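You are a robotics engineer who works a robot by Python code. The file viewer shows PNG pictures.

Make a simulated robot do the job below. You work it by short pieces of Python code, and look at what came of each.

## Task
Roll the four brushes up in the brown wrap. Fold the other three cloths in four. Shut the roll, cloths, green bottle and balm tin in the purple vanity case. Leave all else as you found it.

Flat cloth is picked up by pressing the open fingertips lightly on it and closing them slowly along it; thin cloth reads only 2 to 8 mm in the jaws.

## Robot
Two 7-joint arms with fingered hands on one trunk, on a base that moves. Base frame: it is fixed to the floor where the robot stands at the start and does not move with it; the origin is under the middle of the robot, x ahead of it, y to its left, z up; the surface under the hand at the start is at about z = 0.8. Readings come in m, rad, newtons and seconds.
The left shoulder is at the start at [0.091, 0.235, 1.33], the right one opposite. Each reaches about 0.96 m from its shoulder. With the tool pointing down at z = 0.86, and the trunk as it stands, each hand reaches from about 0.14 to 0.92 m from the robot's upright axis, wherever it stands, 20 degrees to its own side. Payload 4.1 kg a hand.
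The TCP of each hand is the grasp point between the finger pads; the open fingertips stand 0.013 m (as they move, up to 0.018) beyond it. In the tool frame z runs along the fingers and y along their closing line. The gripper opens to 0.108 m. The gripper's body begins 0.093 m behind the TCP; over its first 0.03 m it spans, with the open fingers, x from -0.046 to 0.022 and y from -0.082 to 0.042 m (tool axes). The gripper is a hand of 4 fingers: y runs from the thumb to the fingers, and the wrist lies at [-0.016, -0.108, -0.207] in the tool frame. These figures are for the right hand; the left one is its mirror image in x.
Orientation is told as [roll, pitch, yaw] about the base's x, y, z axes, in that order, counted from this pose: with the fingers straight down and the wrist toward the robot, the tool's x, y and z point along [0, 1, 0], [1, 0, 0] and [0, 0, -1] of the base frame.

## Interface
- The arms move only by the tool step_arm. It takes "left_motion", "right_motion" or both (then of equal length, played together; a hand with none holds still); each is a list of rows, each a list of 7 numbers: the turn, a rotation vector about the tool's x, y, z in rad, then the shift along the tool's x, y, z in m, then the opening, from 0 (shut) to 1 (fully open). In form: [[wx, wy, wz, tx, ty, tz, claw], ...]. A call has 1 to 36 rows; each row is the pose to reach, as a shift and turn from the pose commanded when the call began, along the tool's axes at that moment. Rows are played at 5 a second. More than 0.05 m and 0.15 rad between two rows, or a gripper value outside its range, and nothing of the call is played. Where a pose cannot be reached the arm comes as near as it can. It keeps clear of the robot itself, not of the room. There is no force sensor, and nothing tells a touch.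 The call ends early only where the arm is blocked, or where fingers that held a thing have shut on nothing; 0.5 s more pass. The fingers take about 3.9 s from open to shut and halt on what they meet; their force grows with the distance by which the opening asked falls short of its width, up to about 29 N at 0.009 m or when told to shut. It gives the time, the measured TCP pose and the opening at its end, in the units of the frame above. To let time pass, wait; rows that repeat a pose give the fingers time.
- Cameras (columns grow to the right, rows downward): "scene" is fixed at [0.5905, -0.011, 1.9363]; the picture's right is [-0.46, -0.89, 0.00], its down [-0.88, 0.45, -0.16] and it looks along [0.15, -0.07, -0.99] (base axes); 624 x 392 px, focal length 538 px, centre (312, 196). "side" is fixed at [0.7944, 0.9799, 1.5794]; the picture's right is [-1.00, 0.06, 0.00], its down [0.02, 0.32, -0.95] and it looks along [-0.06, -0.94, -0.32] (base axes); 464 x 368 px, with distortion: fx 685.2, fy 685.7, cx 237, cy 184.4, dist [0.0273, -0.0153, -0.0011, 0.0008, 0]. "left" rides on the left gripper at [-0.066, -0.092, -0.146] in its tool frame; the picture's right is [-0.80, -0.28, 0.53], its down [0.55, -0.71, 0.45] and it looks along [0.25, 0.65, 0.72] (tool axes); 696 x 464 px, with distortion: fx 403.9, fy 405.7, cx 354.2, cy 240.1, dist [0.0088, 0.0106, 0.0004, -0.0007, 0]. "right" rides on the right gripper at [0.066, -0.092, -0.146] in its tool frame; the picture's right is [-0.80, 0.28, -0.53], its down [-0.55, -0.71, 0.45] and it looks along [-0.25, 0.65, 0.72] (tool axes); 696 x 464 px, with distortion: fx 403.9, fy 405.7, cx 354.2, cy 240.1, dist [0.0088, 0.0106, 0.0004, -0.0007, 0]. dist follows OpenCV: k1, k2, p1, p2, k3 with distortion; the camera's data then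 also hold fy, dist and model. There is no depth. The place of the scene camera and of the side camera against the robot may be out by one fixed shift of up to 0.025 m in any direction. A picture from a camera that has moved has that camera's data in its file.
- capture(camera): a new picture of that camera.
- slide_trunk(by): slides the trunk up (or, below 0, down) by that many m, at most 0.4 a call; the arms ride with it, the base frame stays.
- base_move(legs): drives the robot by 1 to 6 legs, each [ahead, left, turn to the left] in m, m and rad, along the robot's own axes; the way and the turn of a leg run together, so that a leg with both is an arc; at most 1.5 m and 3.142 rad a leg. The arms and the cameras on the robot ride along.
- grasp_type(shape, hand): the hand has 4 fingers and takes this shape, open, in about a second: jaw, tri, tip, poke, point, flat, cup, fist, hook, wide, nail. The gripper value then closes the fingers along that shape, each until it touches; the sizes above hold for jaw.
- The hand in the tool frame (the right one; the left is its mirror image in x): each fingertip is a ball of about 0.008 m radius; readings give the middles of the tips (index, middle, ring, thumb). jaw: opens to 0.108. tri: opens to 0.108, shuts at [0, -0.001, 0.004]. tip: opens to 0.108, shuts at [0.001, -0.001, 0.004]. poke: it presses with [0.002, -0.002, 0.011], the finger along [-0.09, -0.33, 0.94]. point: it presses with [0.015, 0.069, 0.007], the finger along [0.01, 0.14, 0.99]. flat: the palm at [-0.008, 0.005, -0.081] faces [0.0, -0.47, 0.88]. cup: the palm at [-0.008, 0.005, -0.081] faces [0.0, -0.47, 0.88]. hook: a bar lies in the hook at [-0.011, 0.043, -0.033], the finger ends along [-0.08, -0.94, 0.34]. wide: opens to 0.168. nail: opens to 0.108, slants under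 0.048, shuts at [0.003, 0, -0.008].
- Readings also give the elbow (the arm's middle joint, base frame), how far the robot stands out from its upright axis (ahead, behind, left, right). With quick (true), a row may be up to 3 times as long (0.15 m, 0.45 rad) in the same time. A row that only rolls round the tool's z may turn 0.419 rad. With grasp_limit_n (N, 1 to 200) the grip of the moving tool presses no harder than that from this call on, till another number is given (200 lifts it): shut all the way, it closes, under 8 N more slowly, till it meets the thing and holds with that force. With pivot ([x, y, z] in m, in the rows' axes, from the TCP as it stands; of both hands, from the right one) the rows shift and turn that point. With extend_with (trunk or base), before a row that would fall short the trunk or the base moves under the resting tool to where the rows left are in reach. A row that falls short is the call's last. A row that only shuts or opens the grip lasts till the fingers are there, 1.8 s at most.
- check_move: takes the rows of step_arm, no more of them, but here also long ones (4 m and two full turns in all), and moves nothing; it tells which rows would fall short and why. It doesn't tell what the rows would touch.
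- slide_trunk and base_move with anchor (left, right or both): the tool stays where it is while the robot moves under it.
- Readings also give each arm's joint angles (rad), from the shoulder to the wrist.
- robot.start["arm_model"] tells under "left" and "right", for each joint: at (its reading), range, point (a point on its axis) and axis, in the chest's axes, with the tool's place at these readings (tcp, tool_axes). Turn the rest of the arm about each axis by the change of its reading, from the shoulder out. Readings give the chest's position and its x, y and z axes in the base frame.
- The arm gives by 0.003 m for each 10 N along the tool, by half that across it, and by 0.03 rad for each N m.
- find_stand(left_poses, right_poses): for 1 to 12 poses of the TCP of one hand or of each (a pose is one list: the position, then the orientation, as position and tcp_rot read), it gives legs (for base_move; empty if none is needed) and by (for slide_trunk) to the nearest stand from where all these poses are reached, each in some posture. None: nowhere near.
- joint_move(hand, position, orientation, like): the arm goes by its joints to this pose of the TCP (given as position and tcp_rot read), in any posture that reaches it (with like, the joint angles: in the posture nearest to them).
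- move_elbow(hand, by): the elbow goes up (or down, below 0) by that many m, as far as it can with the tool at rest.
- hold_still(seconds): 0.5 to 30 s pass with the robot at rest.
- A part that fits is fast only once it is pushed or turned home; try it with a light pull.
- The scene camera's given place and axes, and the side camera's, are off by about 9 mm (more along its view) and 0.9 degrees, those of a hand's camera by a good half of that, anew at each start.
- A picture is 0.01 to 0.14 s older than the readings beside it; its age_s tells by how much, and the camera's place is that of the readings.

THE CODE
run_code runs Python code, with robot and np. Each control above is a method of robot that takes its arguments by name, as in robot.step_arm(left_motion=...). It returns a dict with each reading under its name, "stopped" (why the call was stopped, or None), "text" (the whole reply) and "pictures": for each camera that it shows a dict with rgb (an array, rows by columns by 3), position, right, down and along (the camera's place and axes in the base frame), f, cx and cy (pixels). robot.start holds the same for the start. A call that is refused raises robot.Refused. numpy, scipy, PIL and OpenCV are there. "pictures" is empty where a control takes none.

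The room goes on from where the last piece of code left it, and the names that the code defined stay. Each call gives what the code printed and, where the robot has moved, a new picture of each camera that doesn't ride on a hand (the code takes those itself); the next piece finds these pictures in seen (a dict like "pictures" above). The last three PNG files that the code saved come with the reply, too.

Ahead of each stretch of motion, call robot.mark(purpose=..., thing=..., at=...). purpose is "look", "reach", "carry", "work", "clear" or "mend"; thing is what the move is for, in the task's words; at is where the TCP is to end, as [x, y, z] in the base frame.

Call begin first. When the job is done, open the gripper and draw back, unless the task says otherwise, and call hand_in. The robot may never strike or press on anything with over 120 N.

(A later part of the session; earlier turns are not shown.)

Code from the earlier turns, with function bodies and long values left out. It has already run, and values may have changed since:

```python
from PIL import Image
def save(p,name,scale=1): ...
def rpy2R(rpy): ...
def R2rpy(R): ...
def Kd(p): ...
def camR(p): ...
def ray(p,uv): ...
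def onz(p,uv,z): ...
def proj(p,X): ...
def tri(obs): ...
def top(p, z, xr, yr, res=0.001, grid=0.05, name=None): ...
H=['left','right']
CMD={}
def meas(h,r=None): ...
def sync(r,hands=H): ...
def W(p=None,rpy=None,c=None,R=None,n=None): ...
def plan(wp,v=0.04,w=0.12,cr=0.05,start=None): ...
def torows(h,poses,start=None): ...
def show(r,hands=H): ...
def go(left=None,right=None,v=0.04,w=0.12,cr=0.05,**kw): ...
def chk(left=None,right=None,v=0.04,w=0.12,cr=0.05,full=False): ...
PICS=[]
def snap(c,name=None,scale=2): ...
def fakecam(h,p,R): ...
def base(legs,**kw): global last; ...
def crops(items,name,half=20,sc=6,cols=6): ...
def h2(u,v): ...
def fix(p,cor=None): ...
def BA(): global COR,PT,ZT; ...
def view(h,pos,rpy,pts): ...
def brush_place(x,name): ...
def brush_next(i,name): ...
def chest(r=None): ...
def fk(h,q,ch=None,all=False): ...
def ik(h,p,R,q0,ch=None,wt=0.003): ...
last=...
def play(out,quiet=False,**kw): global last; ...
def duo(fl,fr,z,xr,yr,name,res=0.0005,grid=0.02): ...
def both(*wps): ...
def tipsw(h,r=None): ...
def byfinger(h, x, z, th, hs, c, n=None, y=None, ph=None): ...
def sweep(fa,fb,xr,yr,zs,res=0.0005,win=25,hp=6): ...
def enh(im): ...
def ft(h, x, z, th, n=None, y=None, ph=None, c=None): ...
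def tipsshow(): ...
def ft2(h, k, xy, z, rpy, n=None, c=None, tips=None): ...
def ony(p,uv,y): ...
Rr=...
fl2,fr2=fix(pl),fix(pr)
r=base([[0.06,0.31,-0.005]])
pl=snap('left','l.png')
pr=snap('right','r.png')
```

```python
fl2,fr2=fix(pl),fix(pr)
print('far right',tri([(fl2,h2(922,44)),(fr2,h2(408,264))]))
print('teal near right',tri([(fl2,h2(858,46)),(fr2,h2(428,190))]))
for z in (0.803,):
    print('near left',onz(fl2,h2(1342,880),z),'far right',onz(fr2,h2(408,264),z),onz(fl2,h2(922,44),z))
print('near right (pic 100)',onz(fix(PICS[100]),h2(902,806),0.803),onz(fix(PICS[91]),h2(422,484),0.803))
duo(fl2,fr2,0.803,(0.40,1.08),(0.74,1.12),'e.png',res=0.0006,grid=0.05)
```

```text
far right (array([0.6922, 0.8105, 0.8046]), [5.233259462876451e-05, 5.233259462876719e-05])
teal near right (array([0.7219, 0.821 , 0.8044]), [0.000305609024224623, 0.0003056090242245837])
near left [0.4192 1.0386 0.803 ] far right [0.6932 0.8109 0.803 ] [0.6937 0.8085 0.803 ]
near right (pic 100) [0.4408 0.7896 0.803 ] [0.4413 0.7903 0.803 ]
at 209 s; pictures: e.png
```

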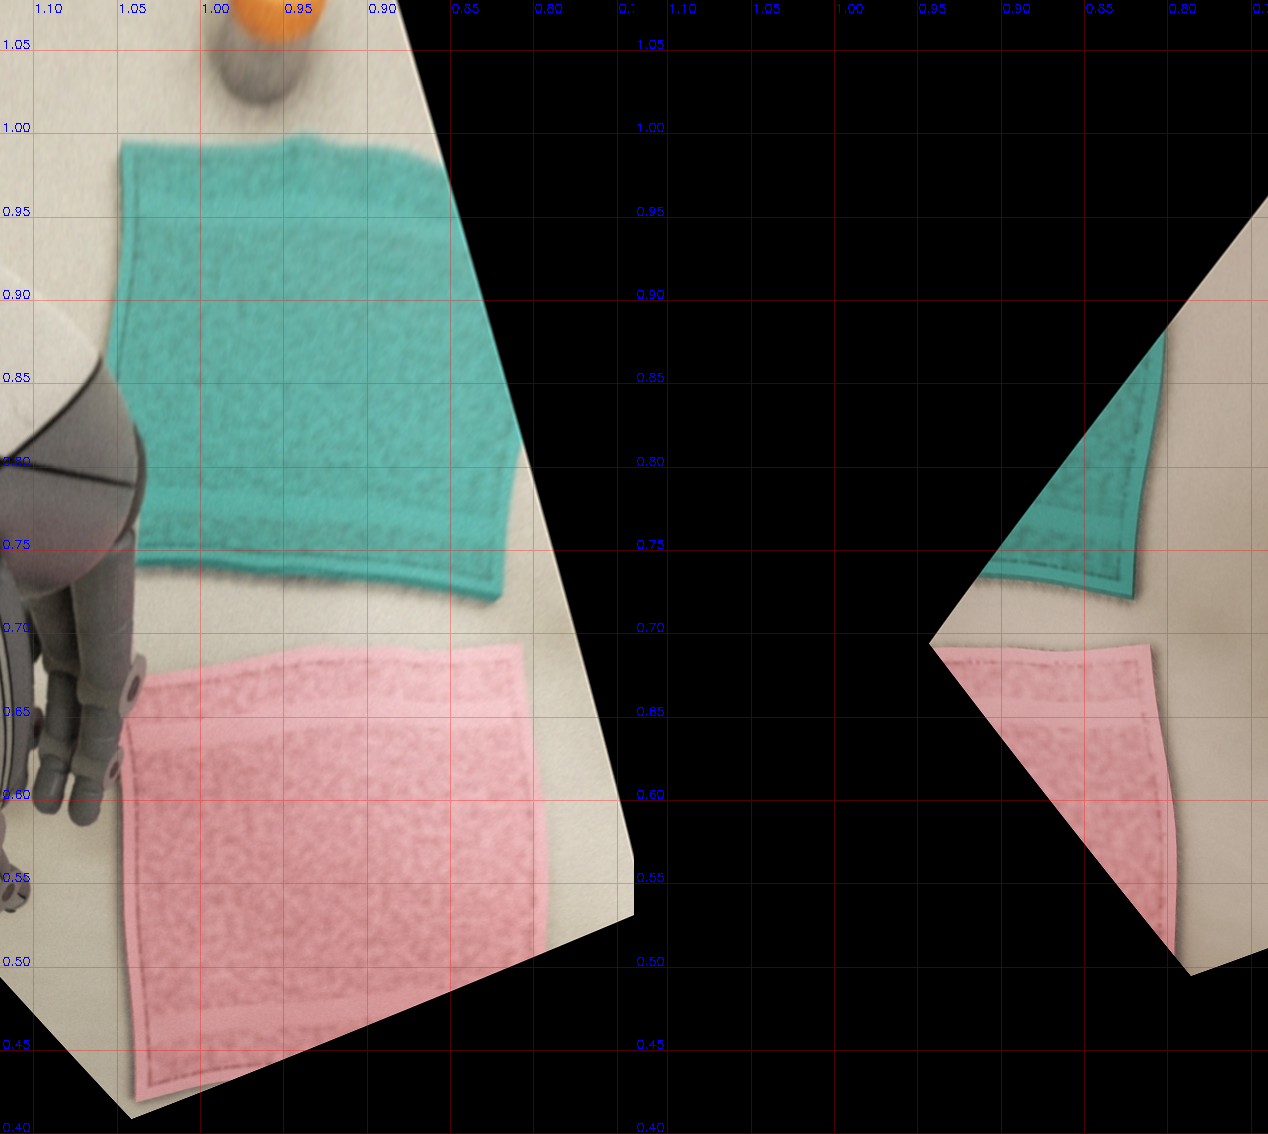

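```python
robot.mark(purpose='reach',thing='pink cloth',at=[0.659,0.843,0.814])
oL=[-0.08,-0.03,0.13]; oR=[0.08,-0.03,0.08]
L=[W([0.625,1.04,0.865],[-0.13,0,-0.02],c=0.34,n=6),W([0.645,1.018,0.835],oL,c=0.34,n=3)]
Rr=[W([0.647,0.81,0.87],[0.08,0.03,0.06],c=0.42,n=6),W([0.659,0.842,0.835],oR,c=0.34,n=3)]
r=chk(left=L,right=Rr)
go(left=L,right=Rr,quiet=True); tipsshow()
pl=snap('left','l.png'); pr=snap('right','r.png')
fl2,fr2=fix(pl),fix(pr)
duo(fl2,fr2,0.8045,(0.56,0.76),(0.77,1.10),'e.png')
```

```text
10 rows: every row is in reach
left fingertips at the last pose, as now bent (base frame): [[0.67, 1.011, 0.833], [0.668, 1.029, 0.832], [0.665, 1.047, 0.834], [0.62, 1.016, 0.832]]
right fingertips at the last pose, as now bent (base frame): [[0.703, 0.854, 0.833], [0.705, 0.836, 0.832], [0.707, 0.817, 0.834], [0.614, 0.833, 0.83]]
left [[0.67, 1.0113, 0.8325], [0.6694, 1.0289, 0.8315], [0.6682, 1.0476, 0.8331], [0.6187, 1.0166, 0.8323]] dz 0.0003
right [[0.6843, 0.8526, 0.8321], [0.6863, 0.8342, 0.8315], [0.6882, 0.816, 0.8332], [0.6342, 0.838, 0.8312]] dz 0.0003
pic 114 left
pic 115 right
at 212 s; pictures: scene, side, l.png, r.png, e.png
```

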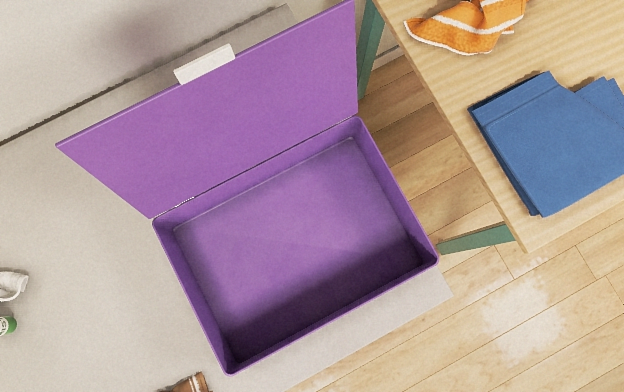

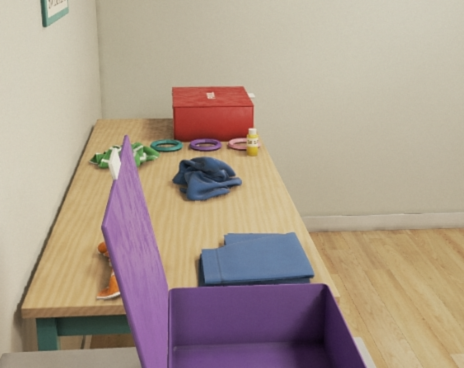

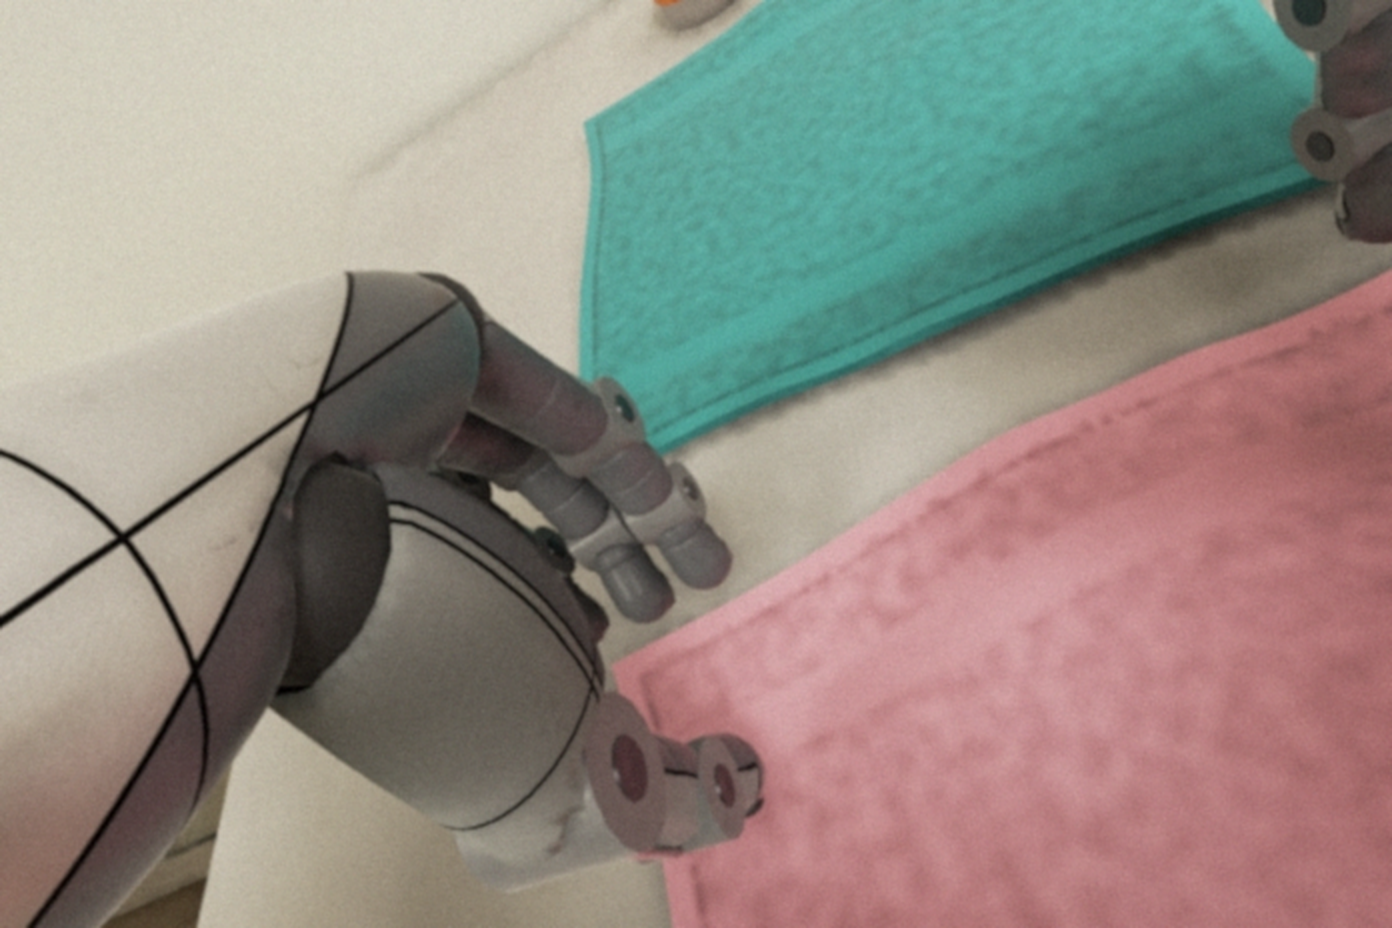

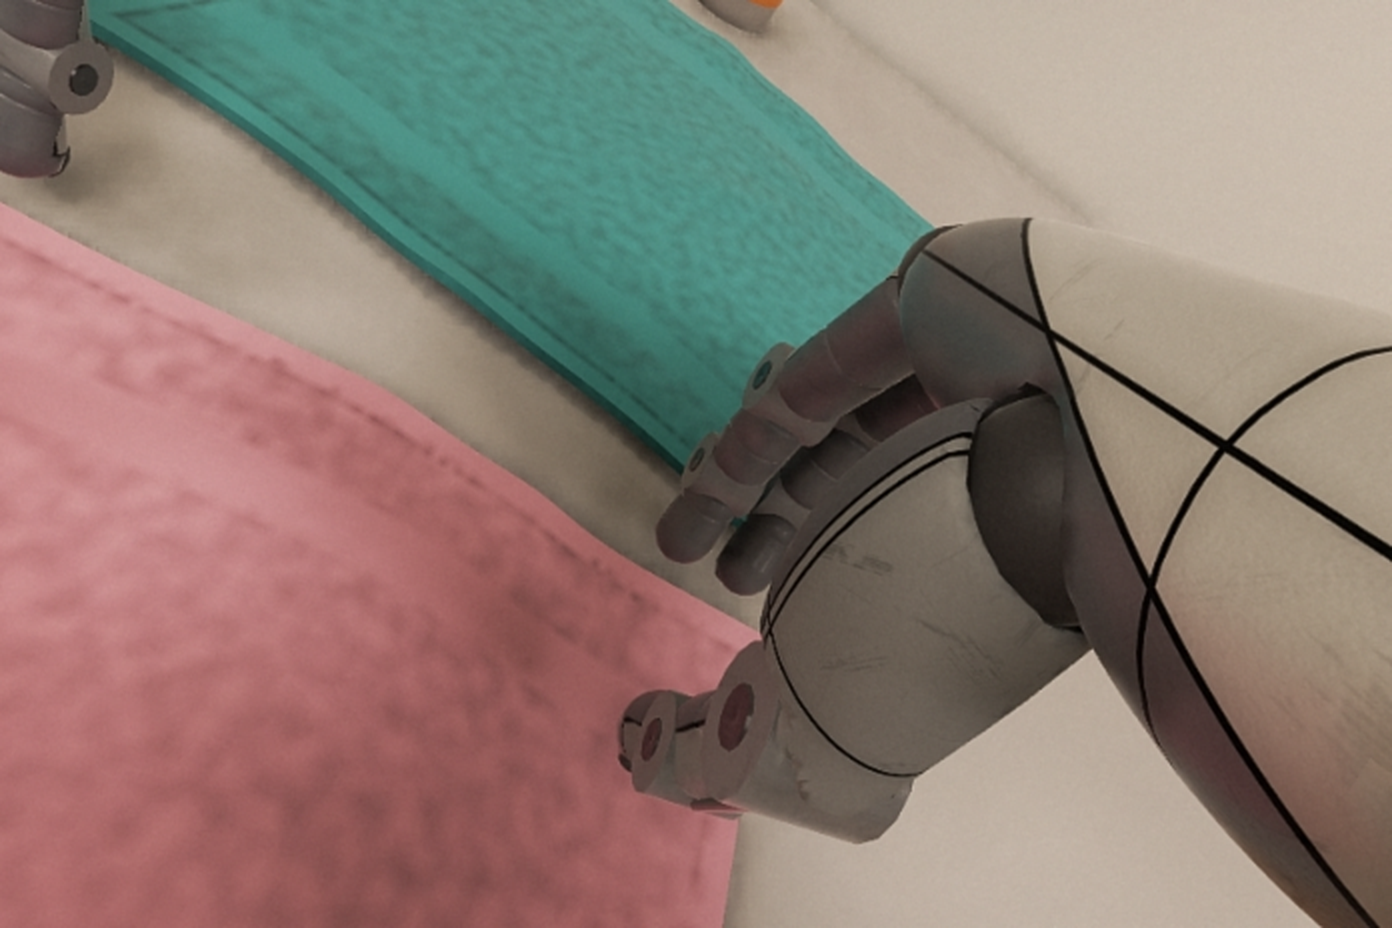

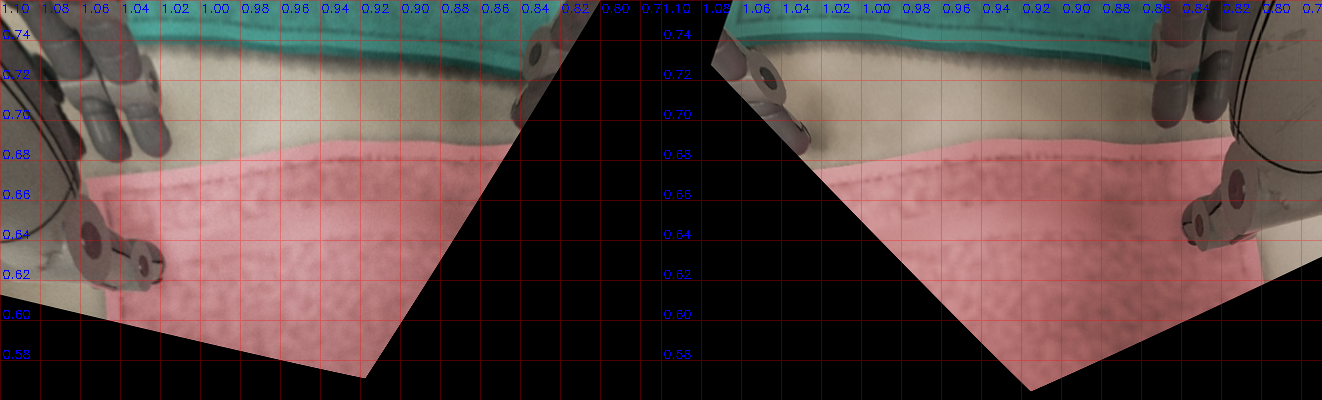

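```python
def hdir(h):
    d=CMD[h][1][:,1].copy(); d[2]=0; return d/np.linalg.norm(d)
def pinch(hs,z,frac=1.0,cr=0.035,dz=0.0):
    # go down to z, then shut while the hand backs so that the thumb stays (frac=1), or the fingers stay (frac=-1)
    wp={}
    for h in hs:
        p=CMD[h][0].copy(); c=CMD[h][2]; zz=z[h] if isinstance(z,dict) else z
        p[2]=zz; wp[h]=[W(p,n=4)]
    go(**wp,quiet=True); tipsshow()
    wp={}
    for h in hs:
        p=CMD[h][0].copy(); c=CMD[h][2]
        q=p-hdir(h)*frac*0.054*(c-0.06)+[0,0,dz]
        wp[h]=[W(q,c=0.06),W(q,c=0.0,n=3)]
    go(**wp,cr=cr,quiet=True); tipsshow(); print({h:last[h+'_width'] for h in hs})
pinch(H,0.8140)
pl=snap('left','l.png'); pr=snap('right','r.png')
```

```text
left [[0.6701, 1.011, 0.8133], [0.6695, 1.0287, 0.8123], [0.6684, 1.0474, 0.8139], [0.6188, 1.0164, 0.8131]] dz 0.0021
right [[0.6841, 0.8529, 0.8126], [0.6861, 0.8342, 0.8118], [0.6881, 0.816, 0.8135], [0.6312, 0.8373, 0.8111]] dz 0.0016
left [[0.6423, 1.0054, 0.812], [0.6385, 1.0259, 0.8117], [0.6312, 1.0412, 0.8129], [0.6292, 1.0115, 0.816]] dz 0.0011
right [[0.6494, 0.853, 0.8139], [0.6545, 0.8317, 0.8119], [0.6506, 0.8149, 0.8126], [0.6479, 0.8454, 0.8193]] dz 0.0022
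{'left': 0.0049, 'right': 0.0027}
pic 116 left
pic 117 right
at 217 s; pictures: scene, side, l.png, r.png
```

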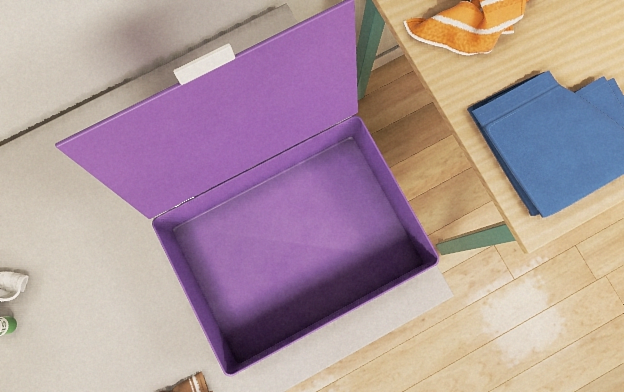

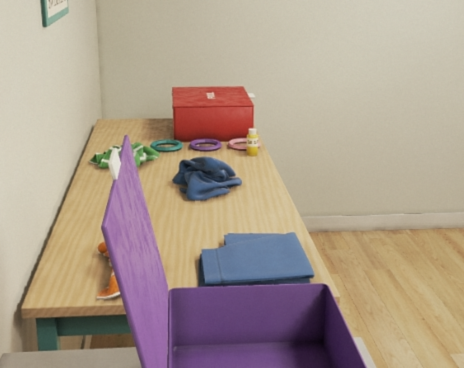

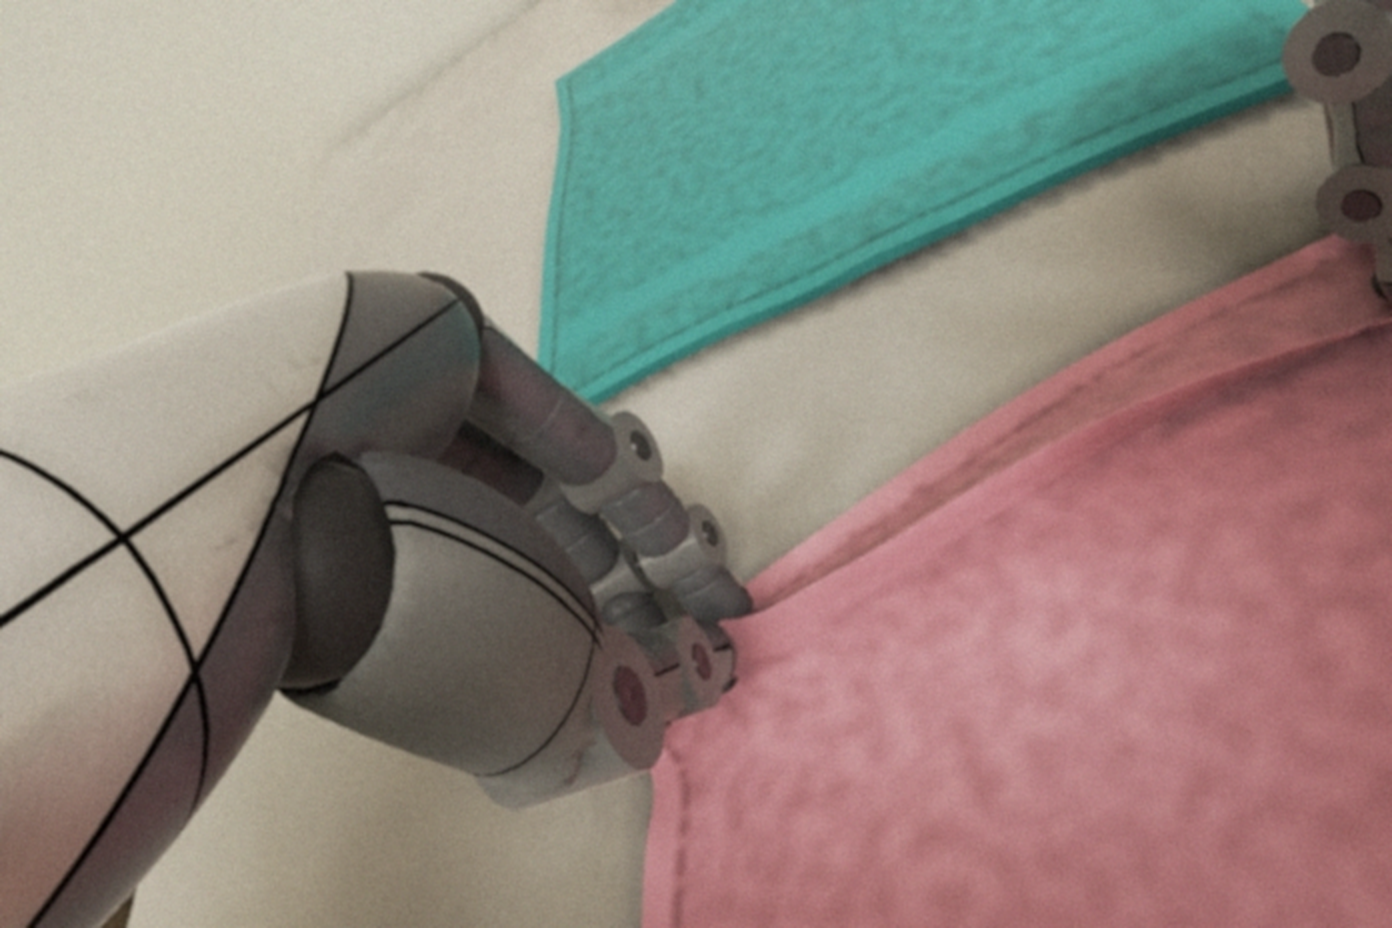

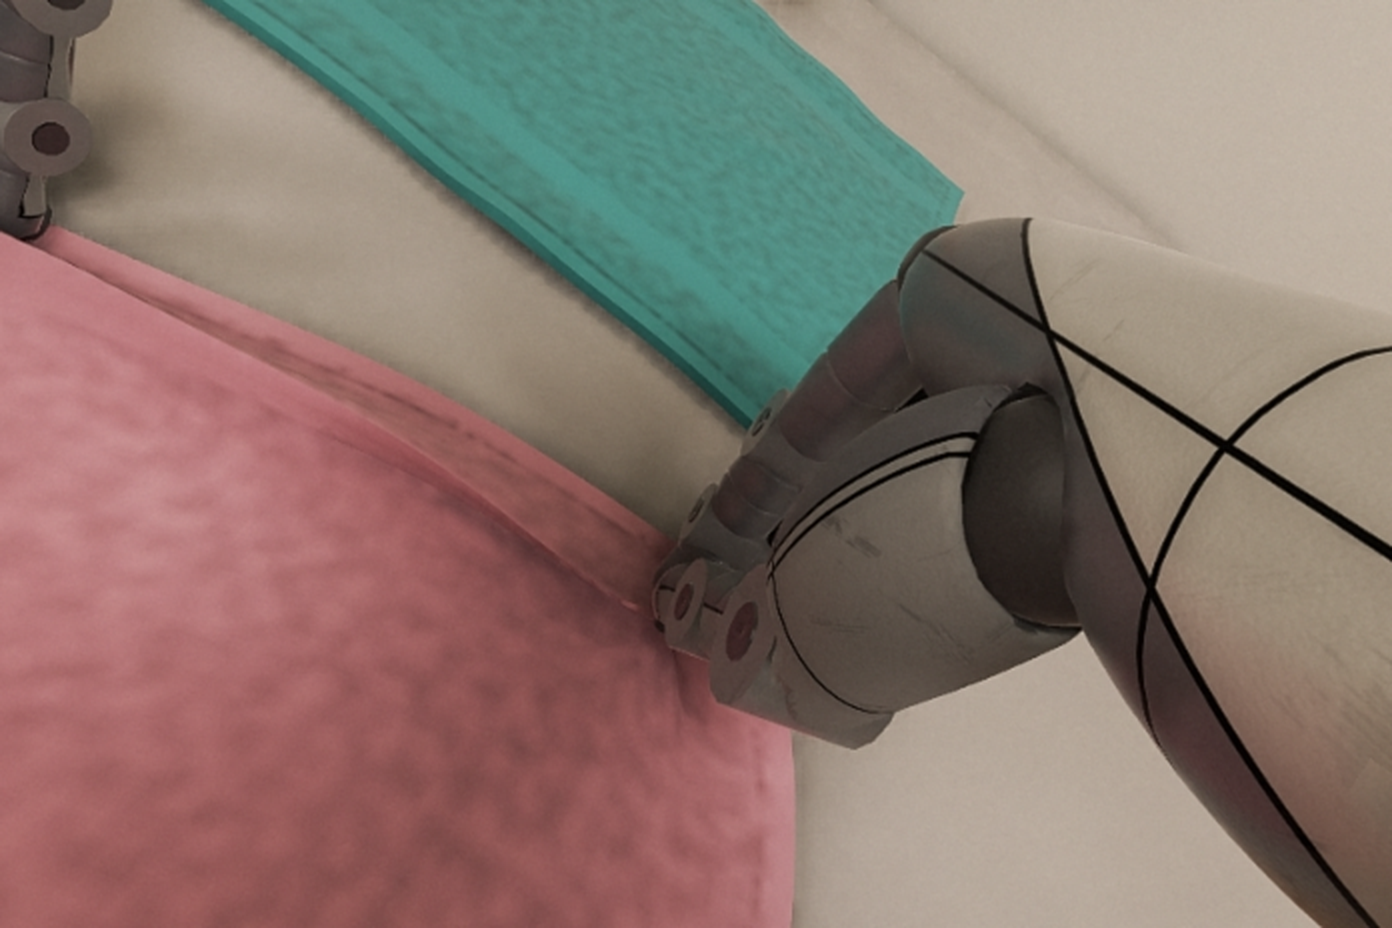

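```python
robot.mark(purpose='work',thing='pink cloth',at=[0.64,0.84,0.84])
go(left=[W(CMD['left'][0]+[-0.003,0,0.026],n=3)],right=[W(CMD['right'][0]+[-0.003,0,0.026],n=3)],quiet=True); tipsshow(); print({h:last[h+'_width'] for h in H})
pl=snap('left','l.png'); pr=snap('right','r.png')
```

```text
left [[0.6396, 1.0082, 0.8357], [0.6351, 1.0276, 0.8364], [0.627, 1.0427, 0.8386], [0.6266, 1.0126, 0.8416]] dz 0.0007
right [[0.6514, 0.849, 0.8357], [0.648, 0.8292, 0.8364], [0.6461, 0.8129, 0.8379], [0.6454, 0.8439, 0.8423]] dz 0.0002
{'left': 0.0015, 'right': 0.0}
pic 118 left
pic 119 right
at 218 s; pictures: scene, side, l.png, r.png
```

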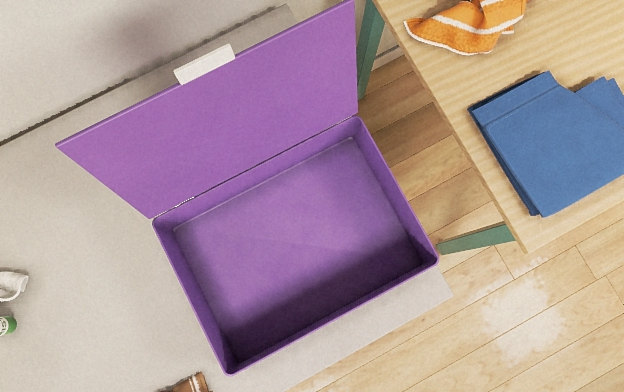

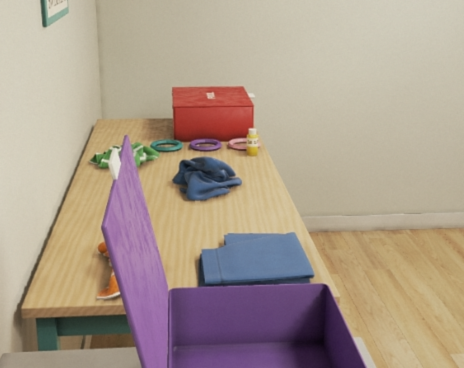

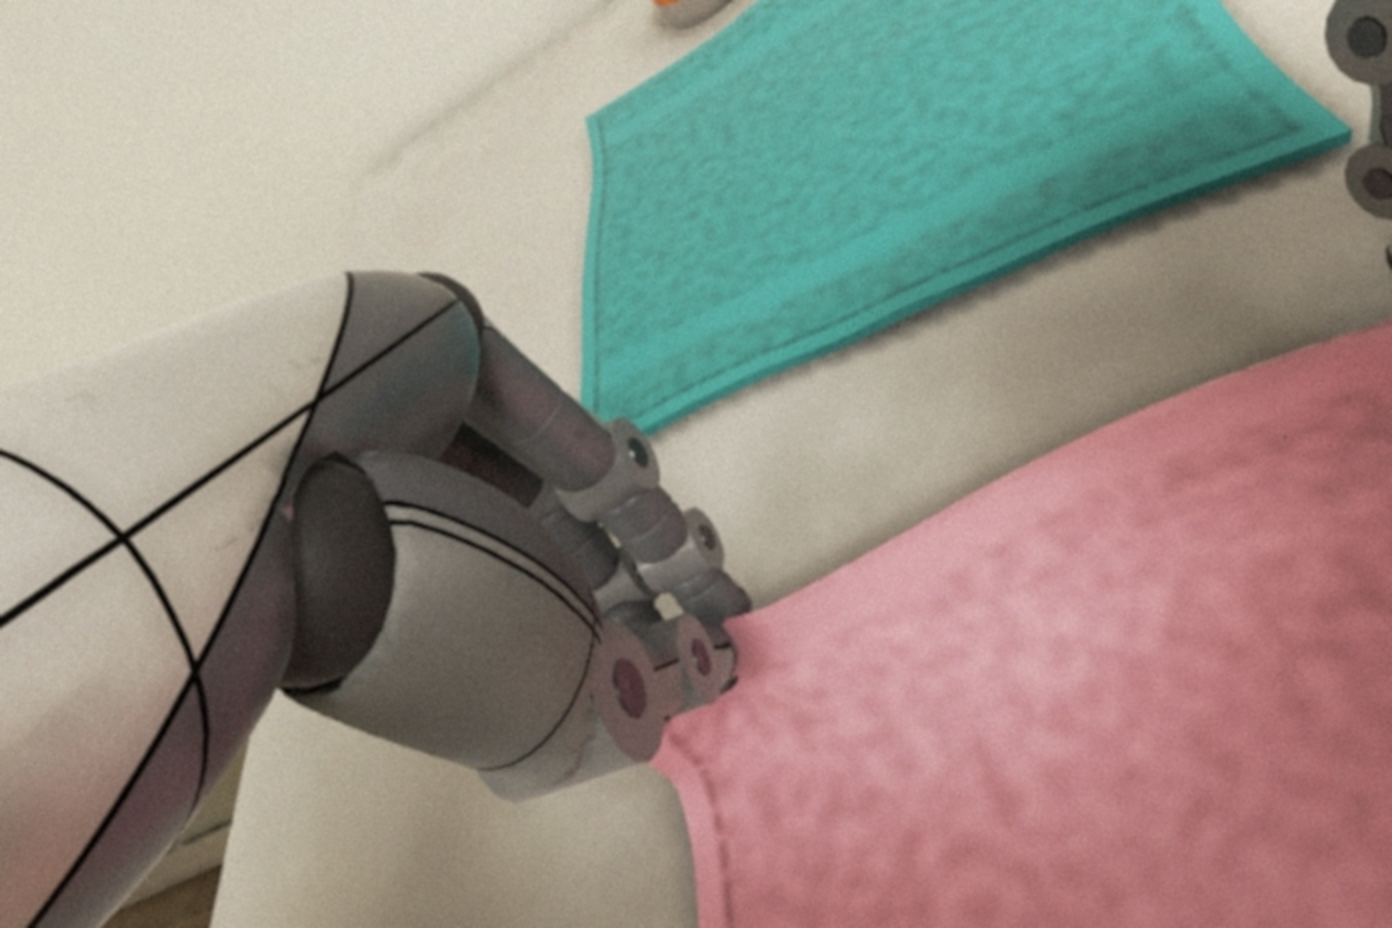

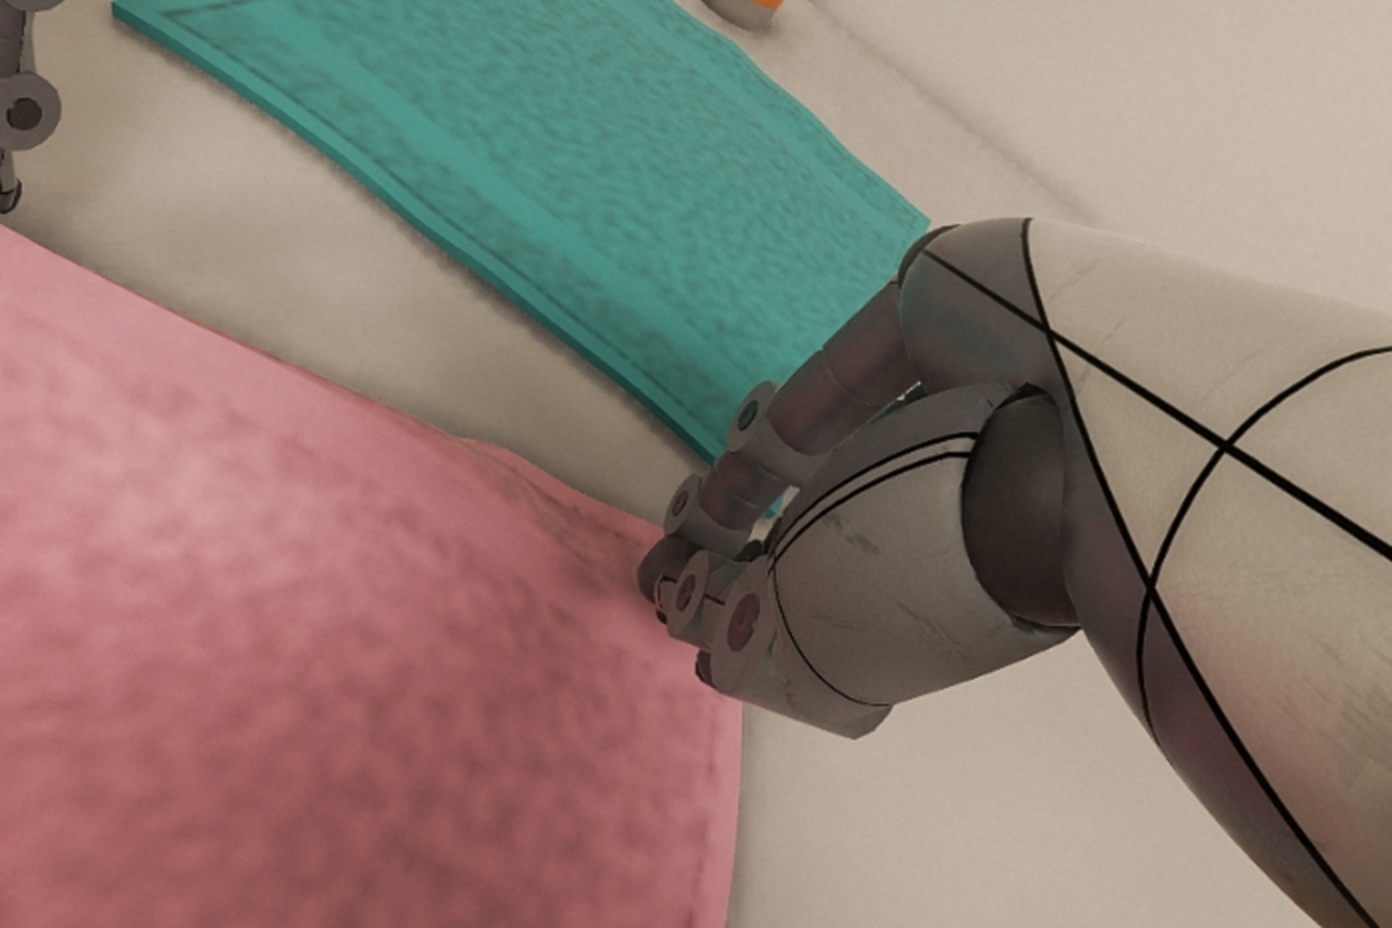

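```python
fl2,fr2=fix(pl),fix(pr)
a=np.hstack([top(fix(PICS[i]),0.8045,(0.56,0.76),(0.77,1.10),res=0.0005,grid=0.02) for i in (116,117)])
b=np.hstack([top(fix(PICS[i]),0.8045,(0.56,0.76),(0.77,1.10),res=0.0005,grid=0.02) for i in (118,119)])
Image.fromarray(np.vstack([a,b])).save('e.png')
```

```text
at 218 s; pictures: e.png
```

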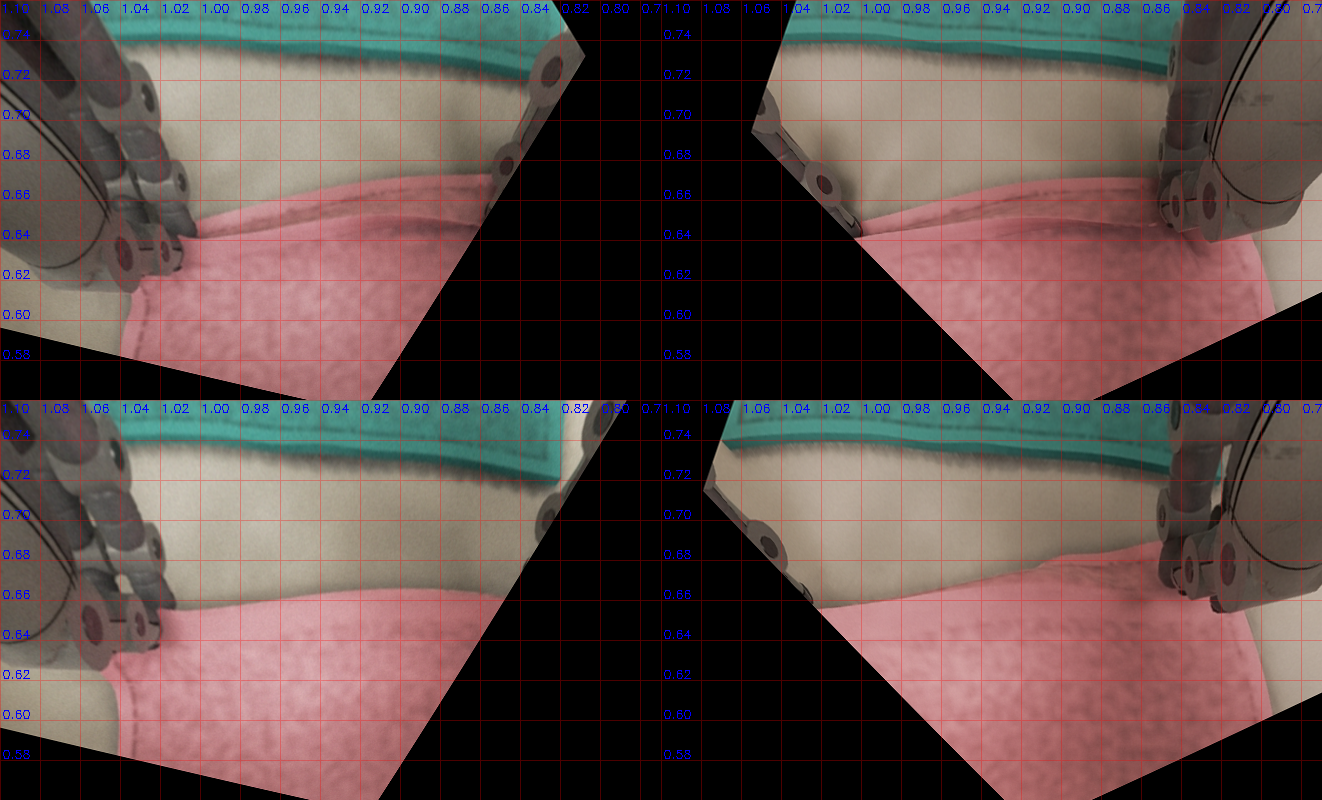

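```python
robot.mark(purpose='mend',thing='pink cloth',at=[0.671,0.843,0.813])
go(right=[W([0.672,0.843,0.836],[0.08,0.03,0.08],c=0.40)],quiet=True); tipsshow()
pl=snap('left'); pr=snap('right','r.png')
fl2,fr2=fix(pl),fix(pr)
duo(fl2,fr2,0.8045,(0.56,0.76),(0.77,1.10),'e.png')
```

```text
left [[0.6395, 1.008, 0.8355], [0.635, 1.0274, 0.8362], [0.6269, 1.0425, 0.8384], [0.6265, 1.0124, 0.8414]] dz 0.0005
right [[0.7004, 0.8534, 0.8321], [0.7014, 0.8348, 0.8303], [0.7041, 0.8168, 0.8337], [0.6419, 0.8377, 0.8342]] dz 0.0001
pic 120 left
pic 121 right
at 221 s; pictures: scene, side, r.png, e.png
```

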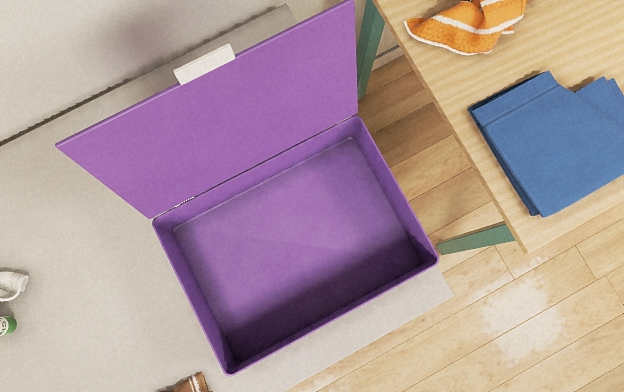

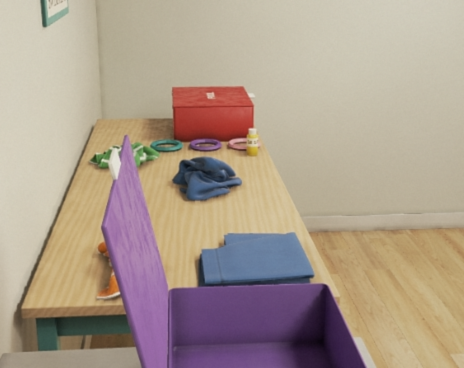

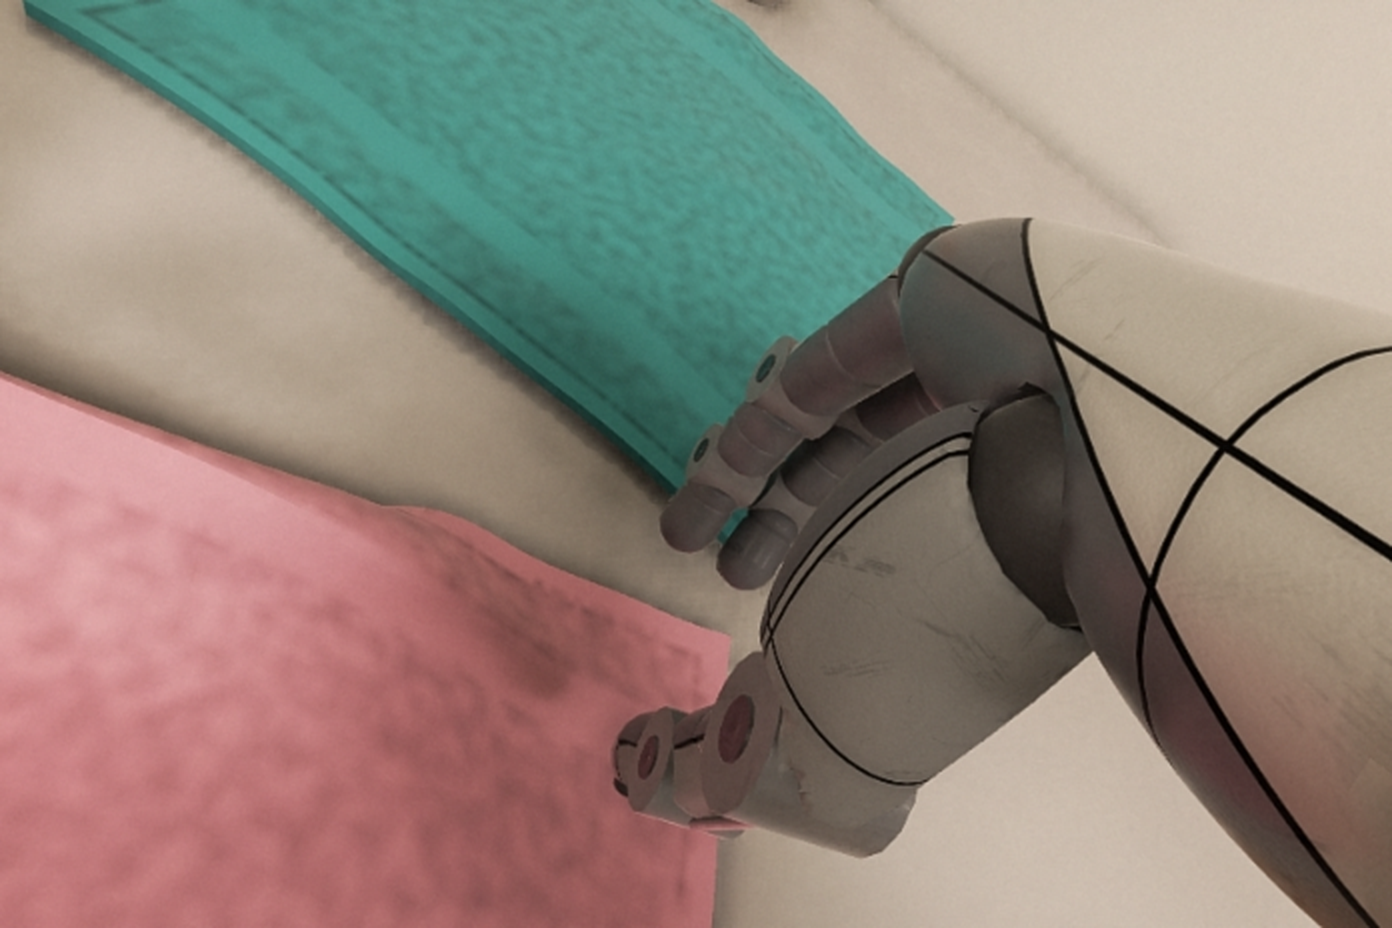

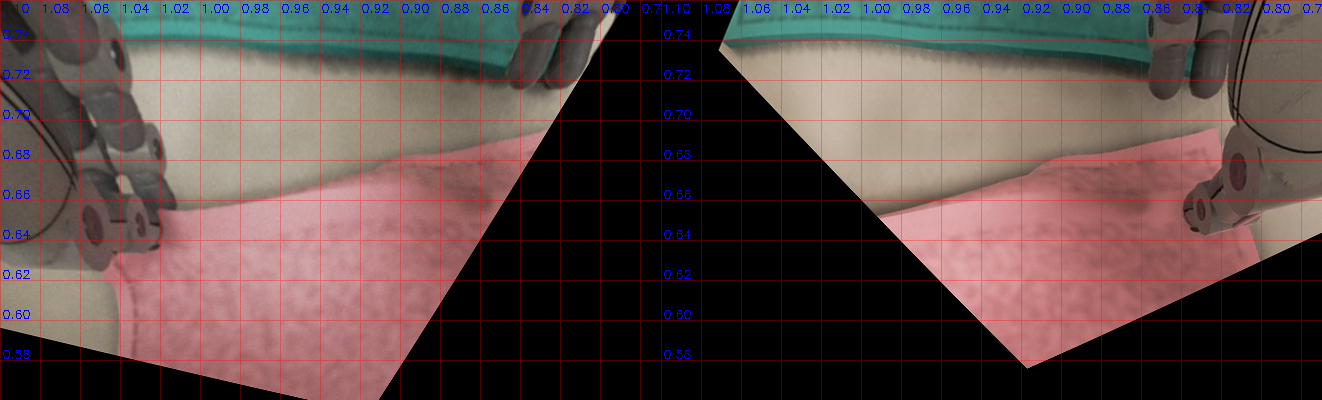

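```python
go(right=[W([0.673,0.847,0.822],[0.08,0.03,0.18],n=2),W([0.673,0.847,0.8128],n=2)],quiet=True); tipsshow()
p=CMD['right'][0].copy(); q=p-hdir('right')*0.054*0.30
go(right=[W(q,c=0.10),W(q-hdir('right')*0.002,c=0.0,n=3)],cr=0.035,quiet=True); tipsshow(); print({h:last[h+'_width'] for h in H})
pl=snap('left','l.png'); pr=snap('right','r.png')
```

```text
left [[0.639, 1.0077, 0.8355], [0.6345, 1.0271, 0.8362], [0.6264, 1.0422, 0.8384], [0.626, 1.0121, 0.8414]] dz 0.0005
right [[0.6997, 0.8597, 0.8101], [0.7025, 0.8413, 0.8082], [0.707, 0.8236, 0.8117], [0.643, 0.8384, 0.8126]] dz 0.0015
left [[0.639, 1.0076, 0.8356], [0.6345, 1.027, 0.8363], [0.6264, 1.0421, 0.8385], [0.626, 1.012, 0.8415]] dz 0.0006
right [[0.6657, 0.8488, 0.8106], [0.6653, 0.8353, 0.8098], [0.665, 0.8179, 0.8121], [0.6519, 0.8443, 0.8149]] dz 0.0016
{'left': 0.0015, 'right': 0.0065}
pic 122 left
pic 123 right
at 226 s; pictures: scene, side, l.png, r.png
```

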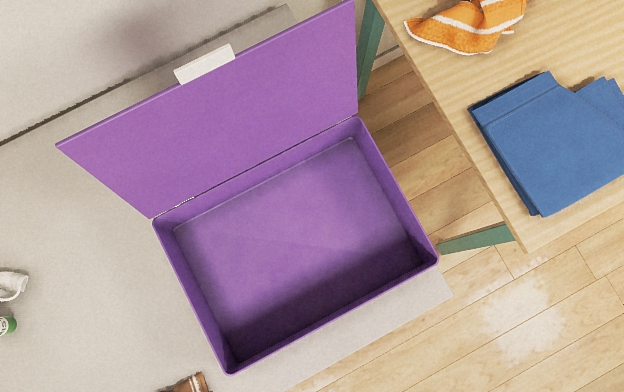

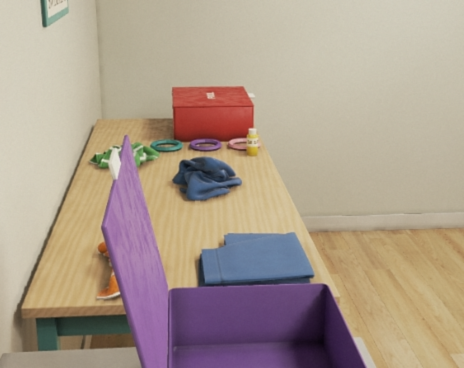

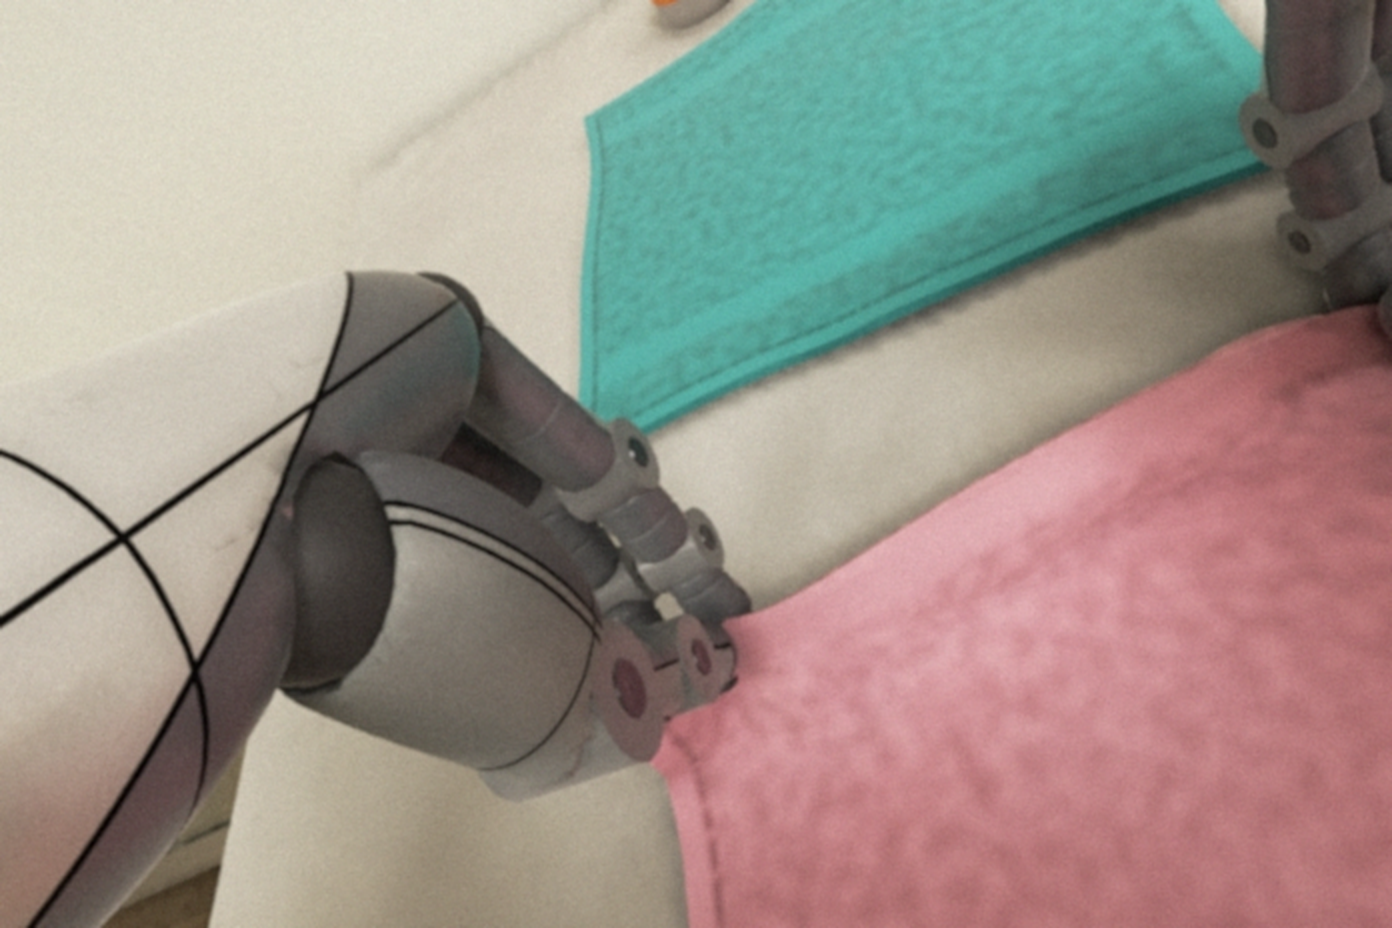

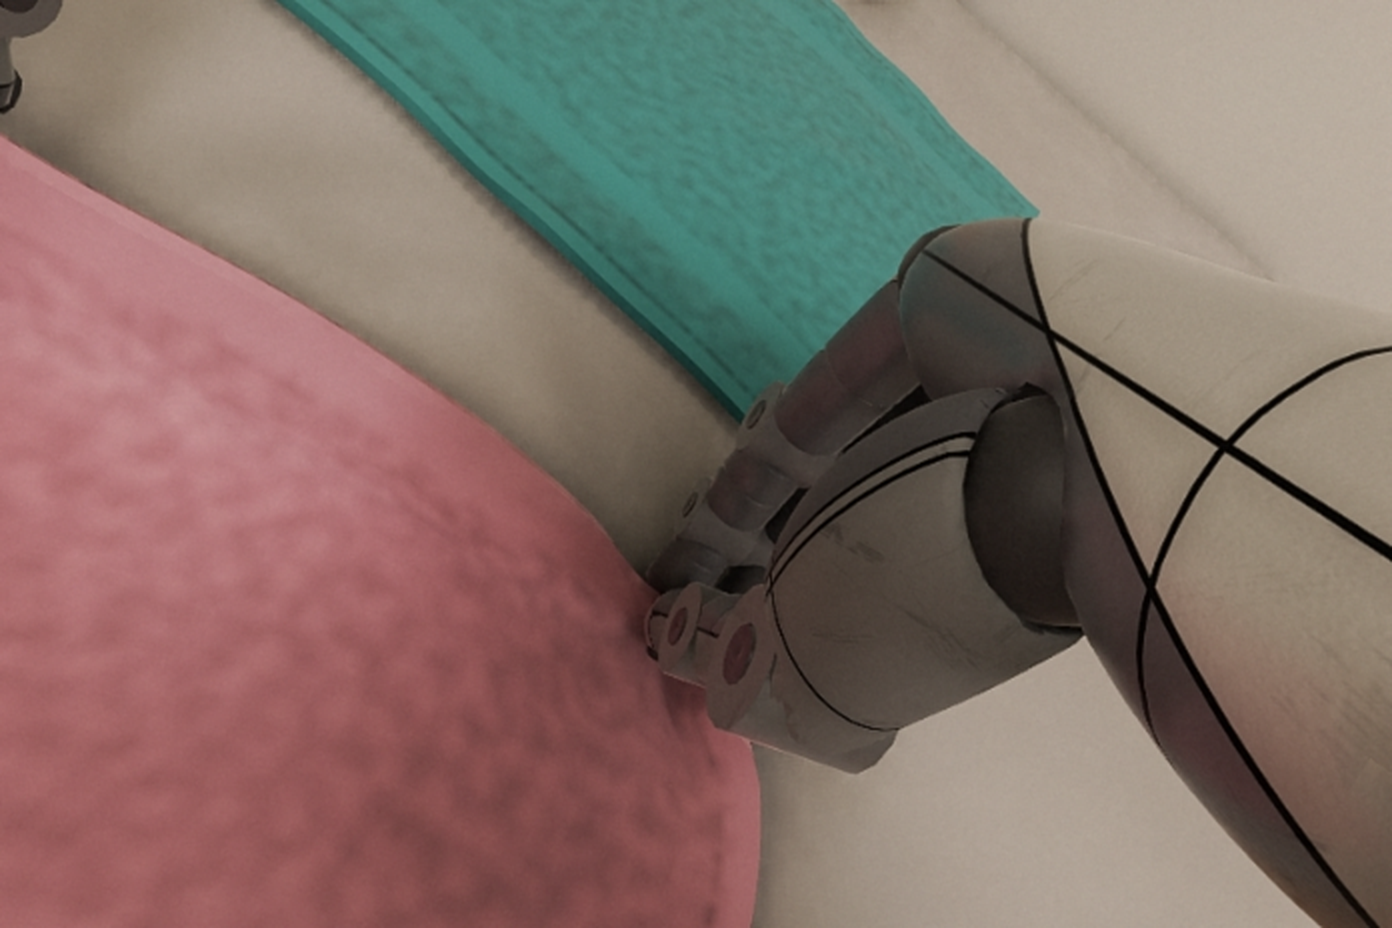

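```python
robot.mark(purpose='work',thing='pink cloth',at=[0.55,0.83,0.895])
L=[W([0.615,1.012,0.862],[-0.08,-0.08,0.12],n=3),W([0.55,1.006,0.893],[-0.08,-0.25,0.10],n=4)]
Rr=[W([0.638,0.838,0.858],[0.08,-0.06,0.14],n=3),W([0.568,0.829,0.893],[0.08,-0.25,0.10],n=4)]
go(left=L,right=Rr,quiet=True); tipsshow(); print({h:last[h+'_width'] for h in H})
pl=snap('left','l.png'); pr=snap('right','r.png')
```

```text
left [[0.5625, 0.9972, 0.8908], [0.5584, 1.0167, 0.8911], [0.5503, 1.032, 0.892], [0.5486, 1.0018, 0.8939]] dz 0.0002
right [[0.5782, 0.8397, 0.8912], [0.5652, 0.8177, 0.8916], [0.5712, 0.8014, 0.8912], [0.5735, 0.8325, 0.8966]] dz 0.0001
{'left': 0.0011, 'right': 0.0}
pic 124 left
pic 125 right
at 228 s; pictures: scene, side, l.png, r.png
```

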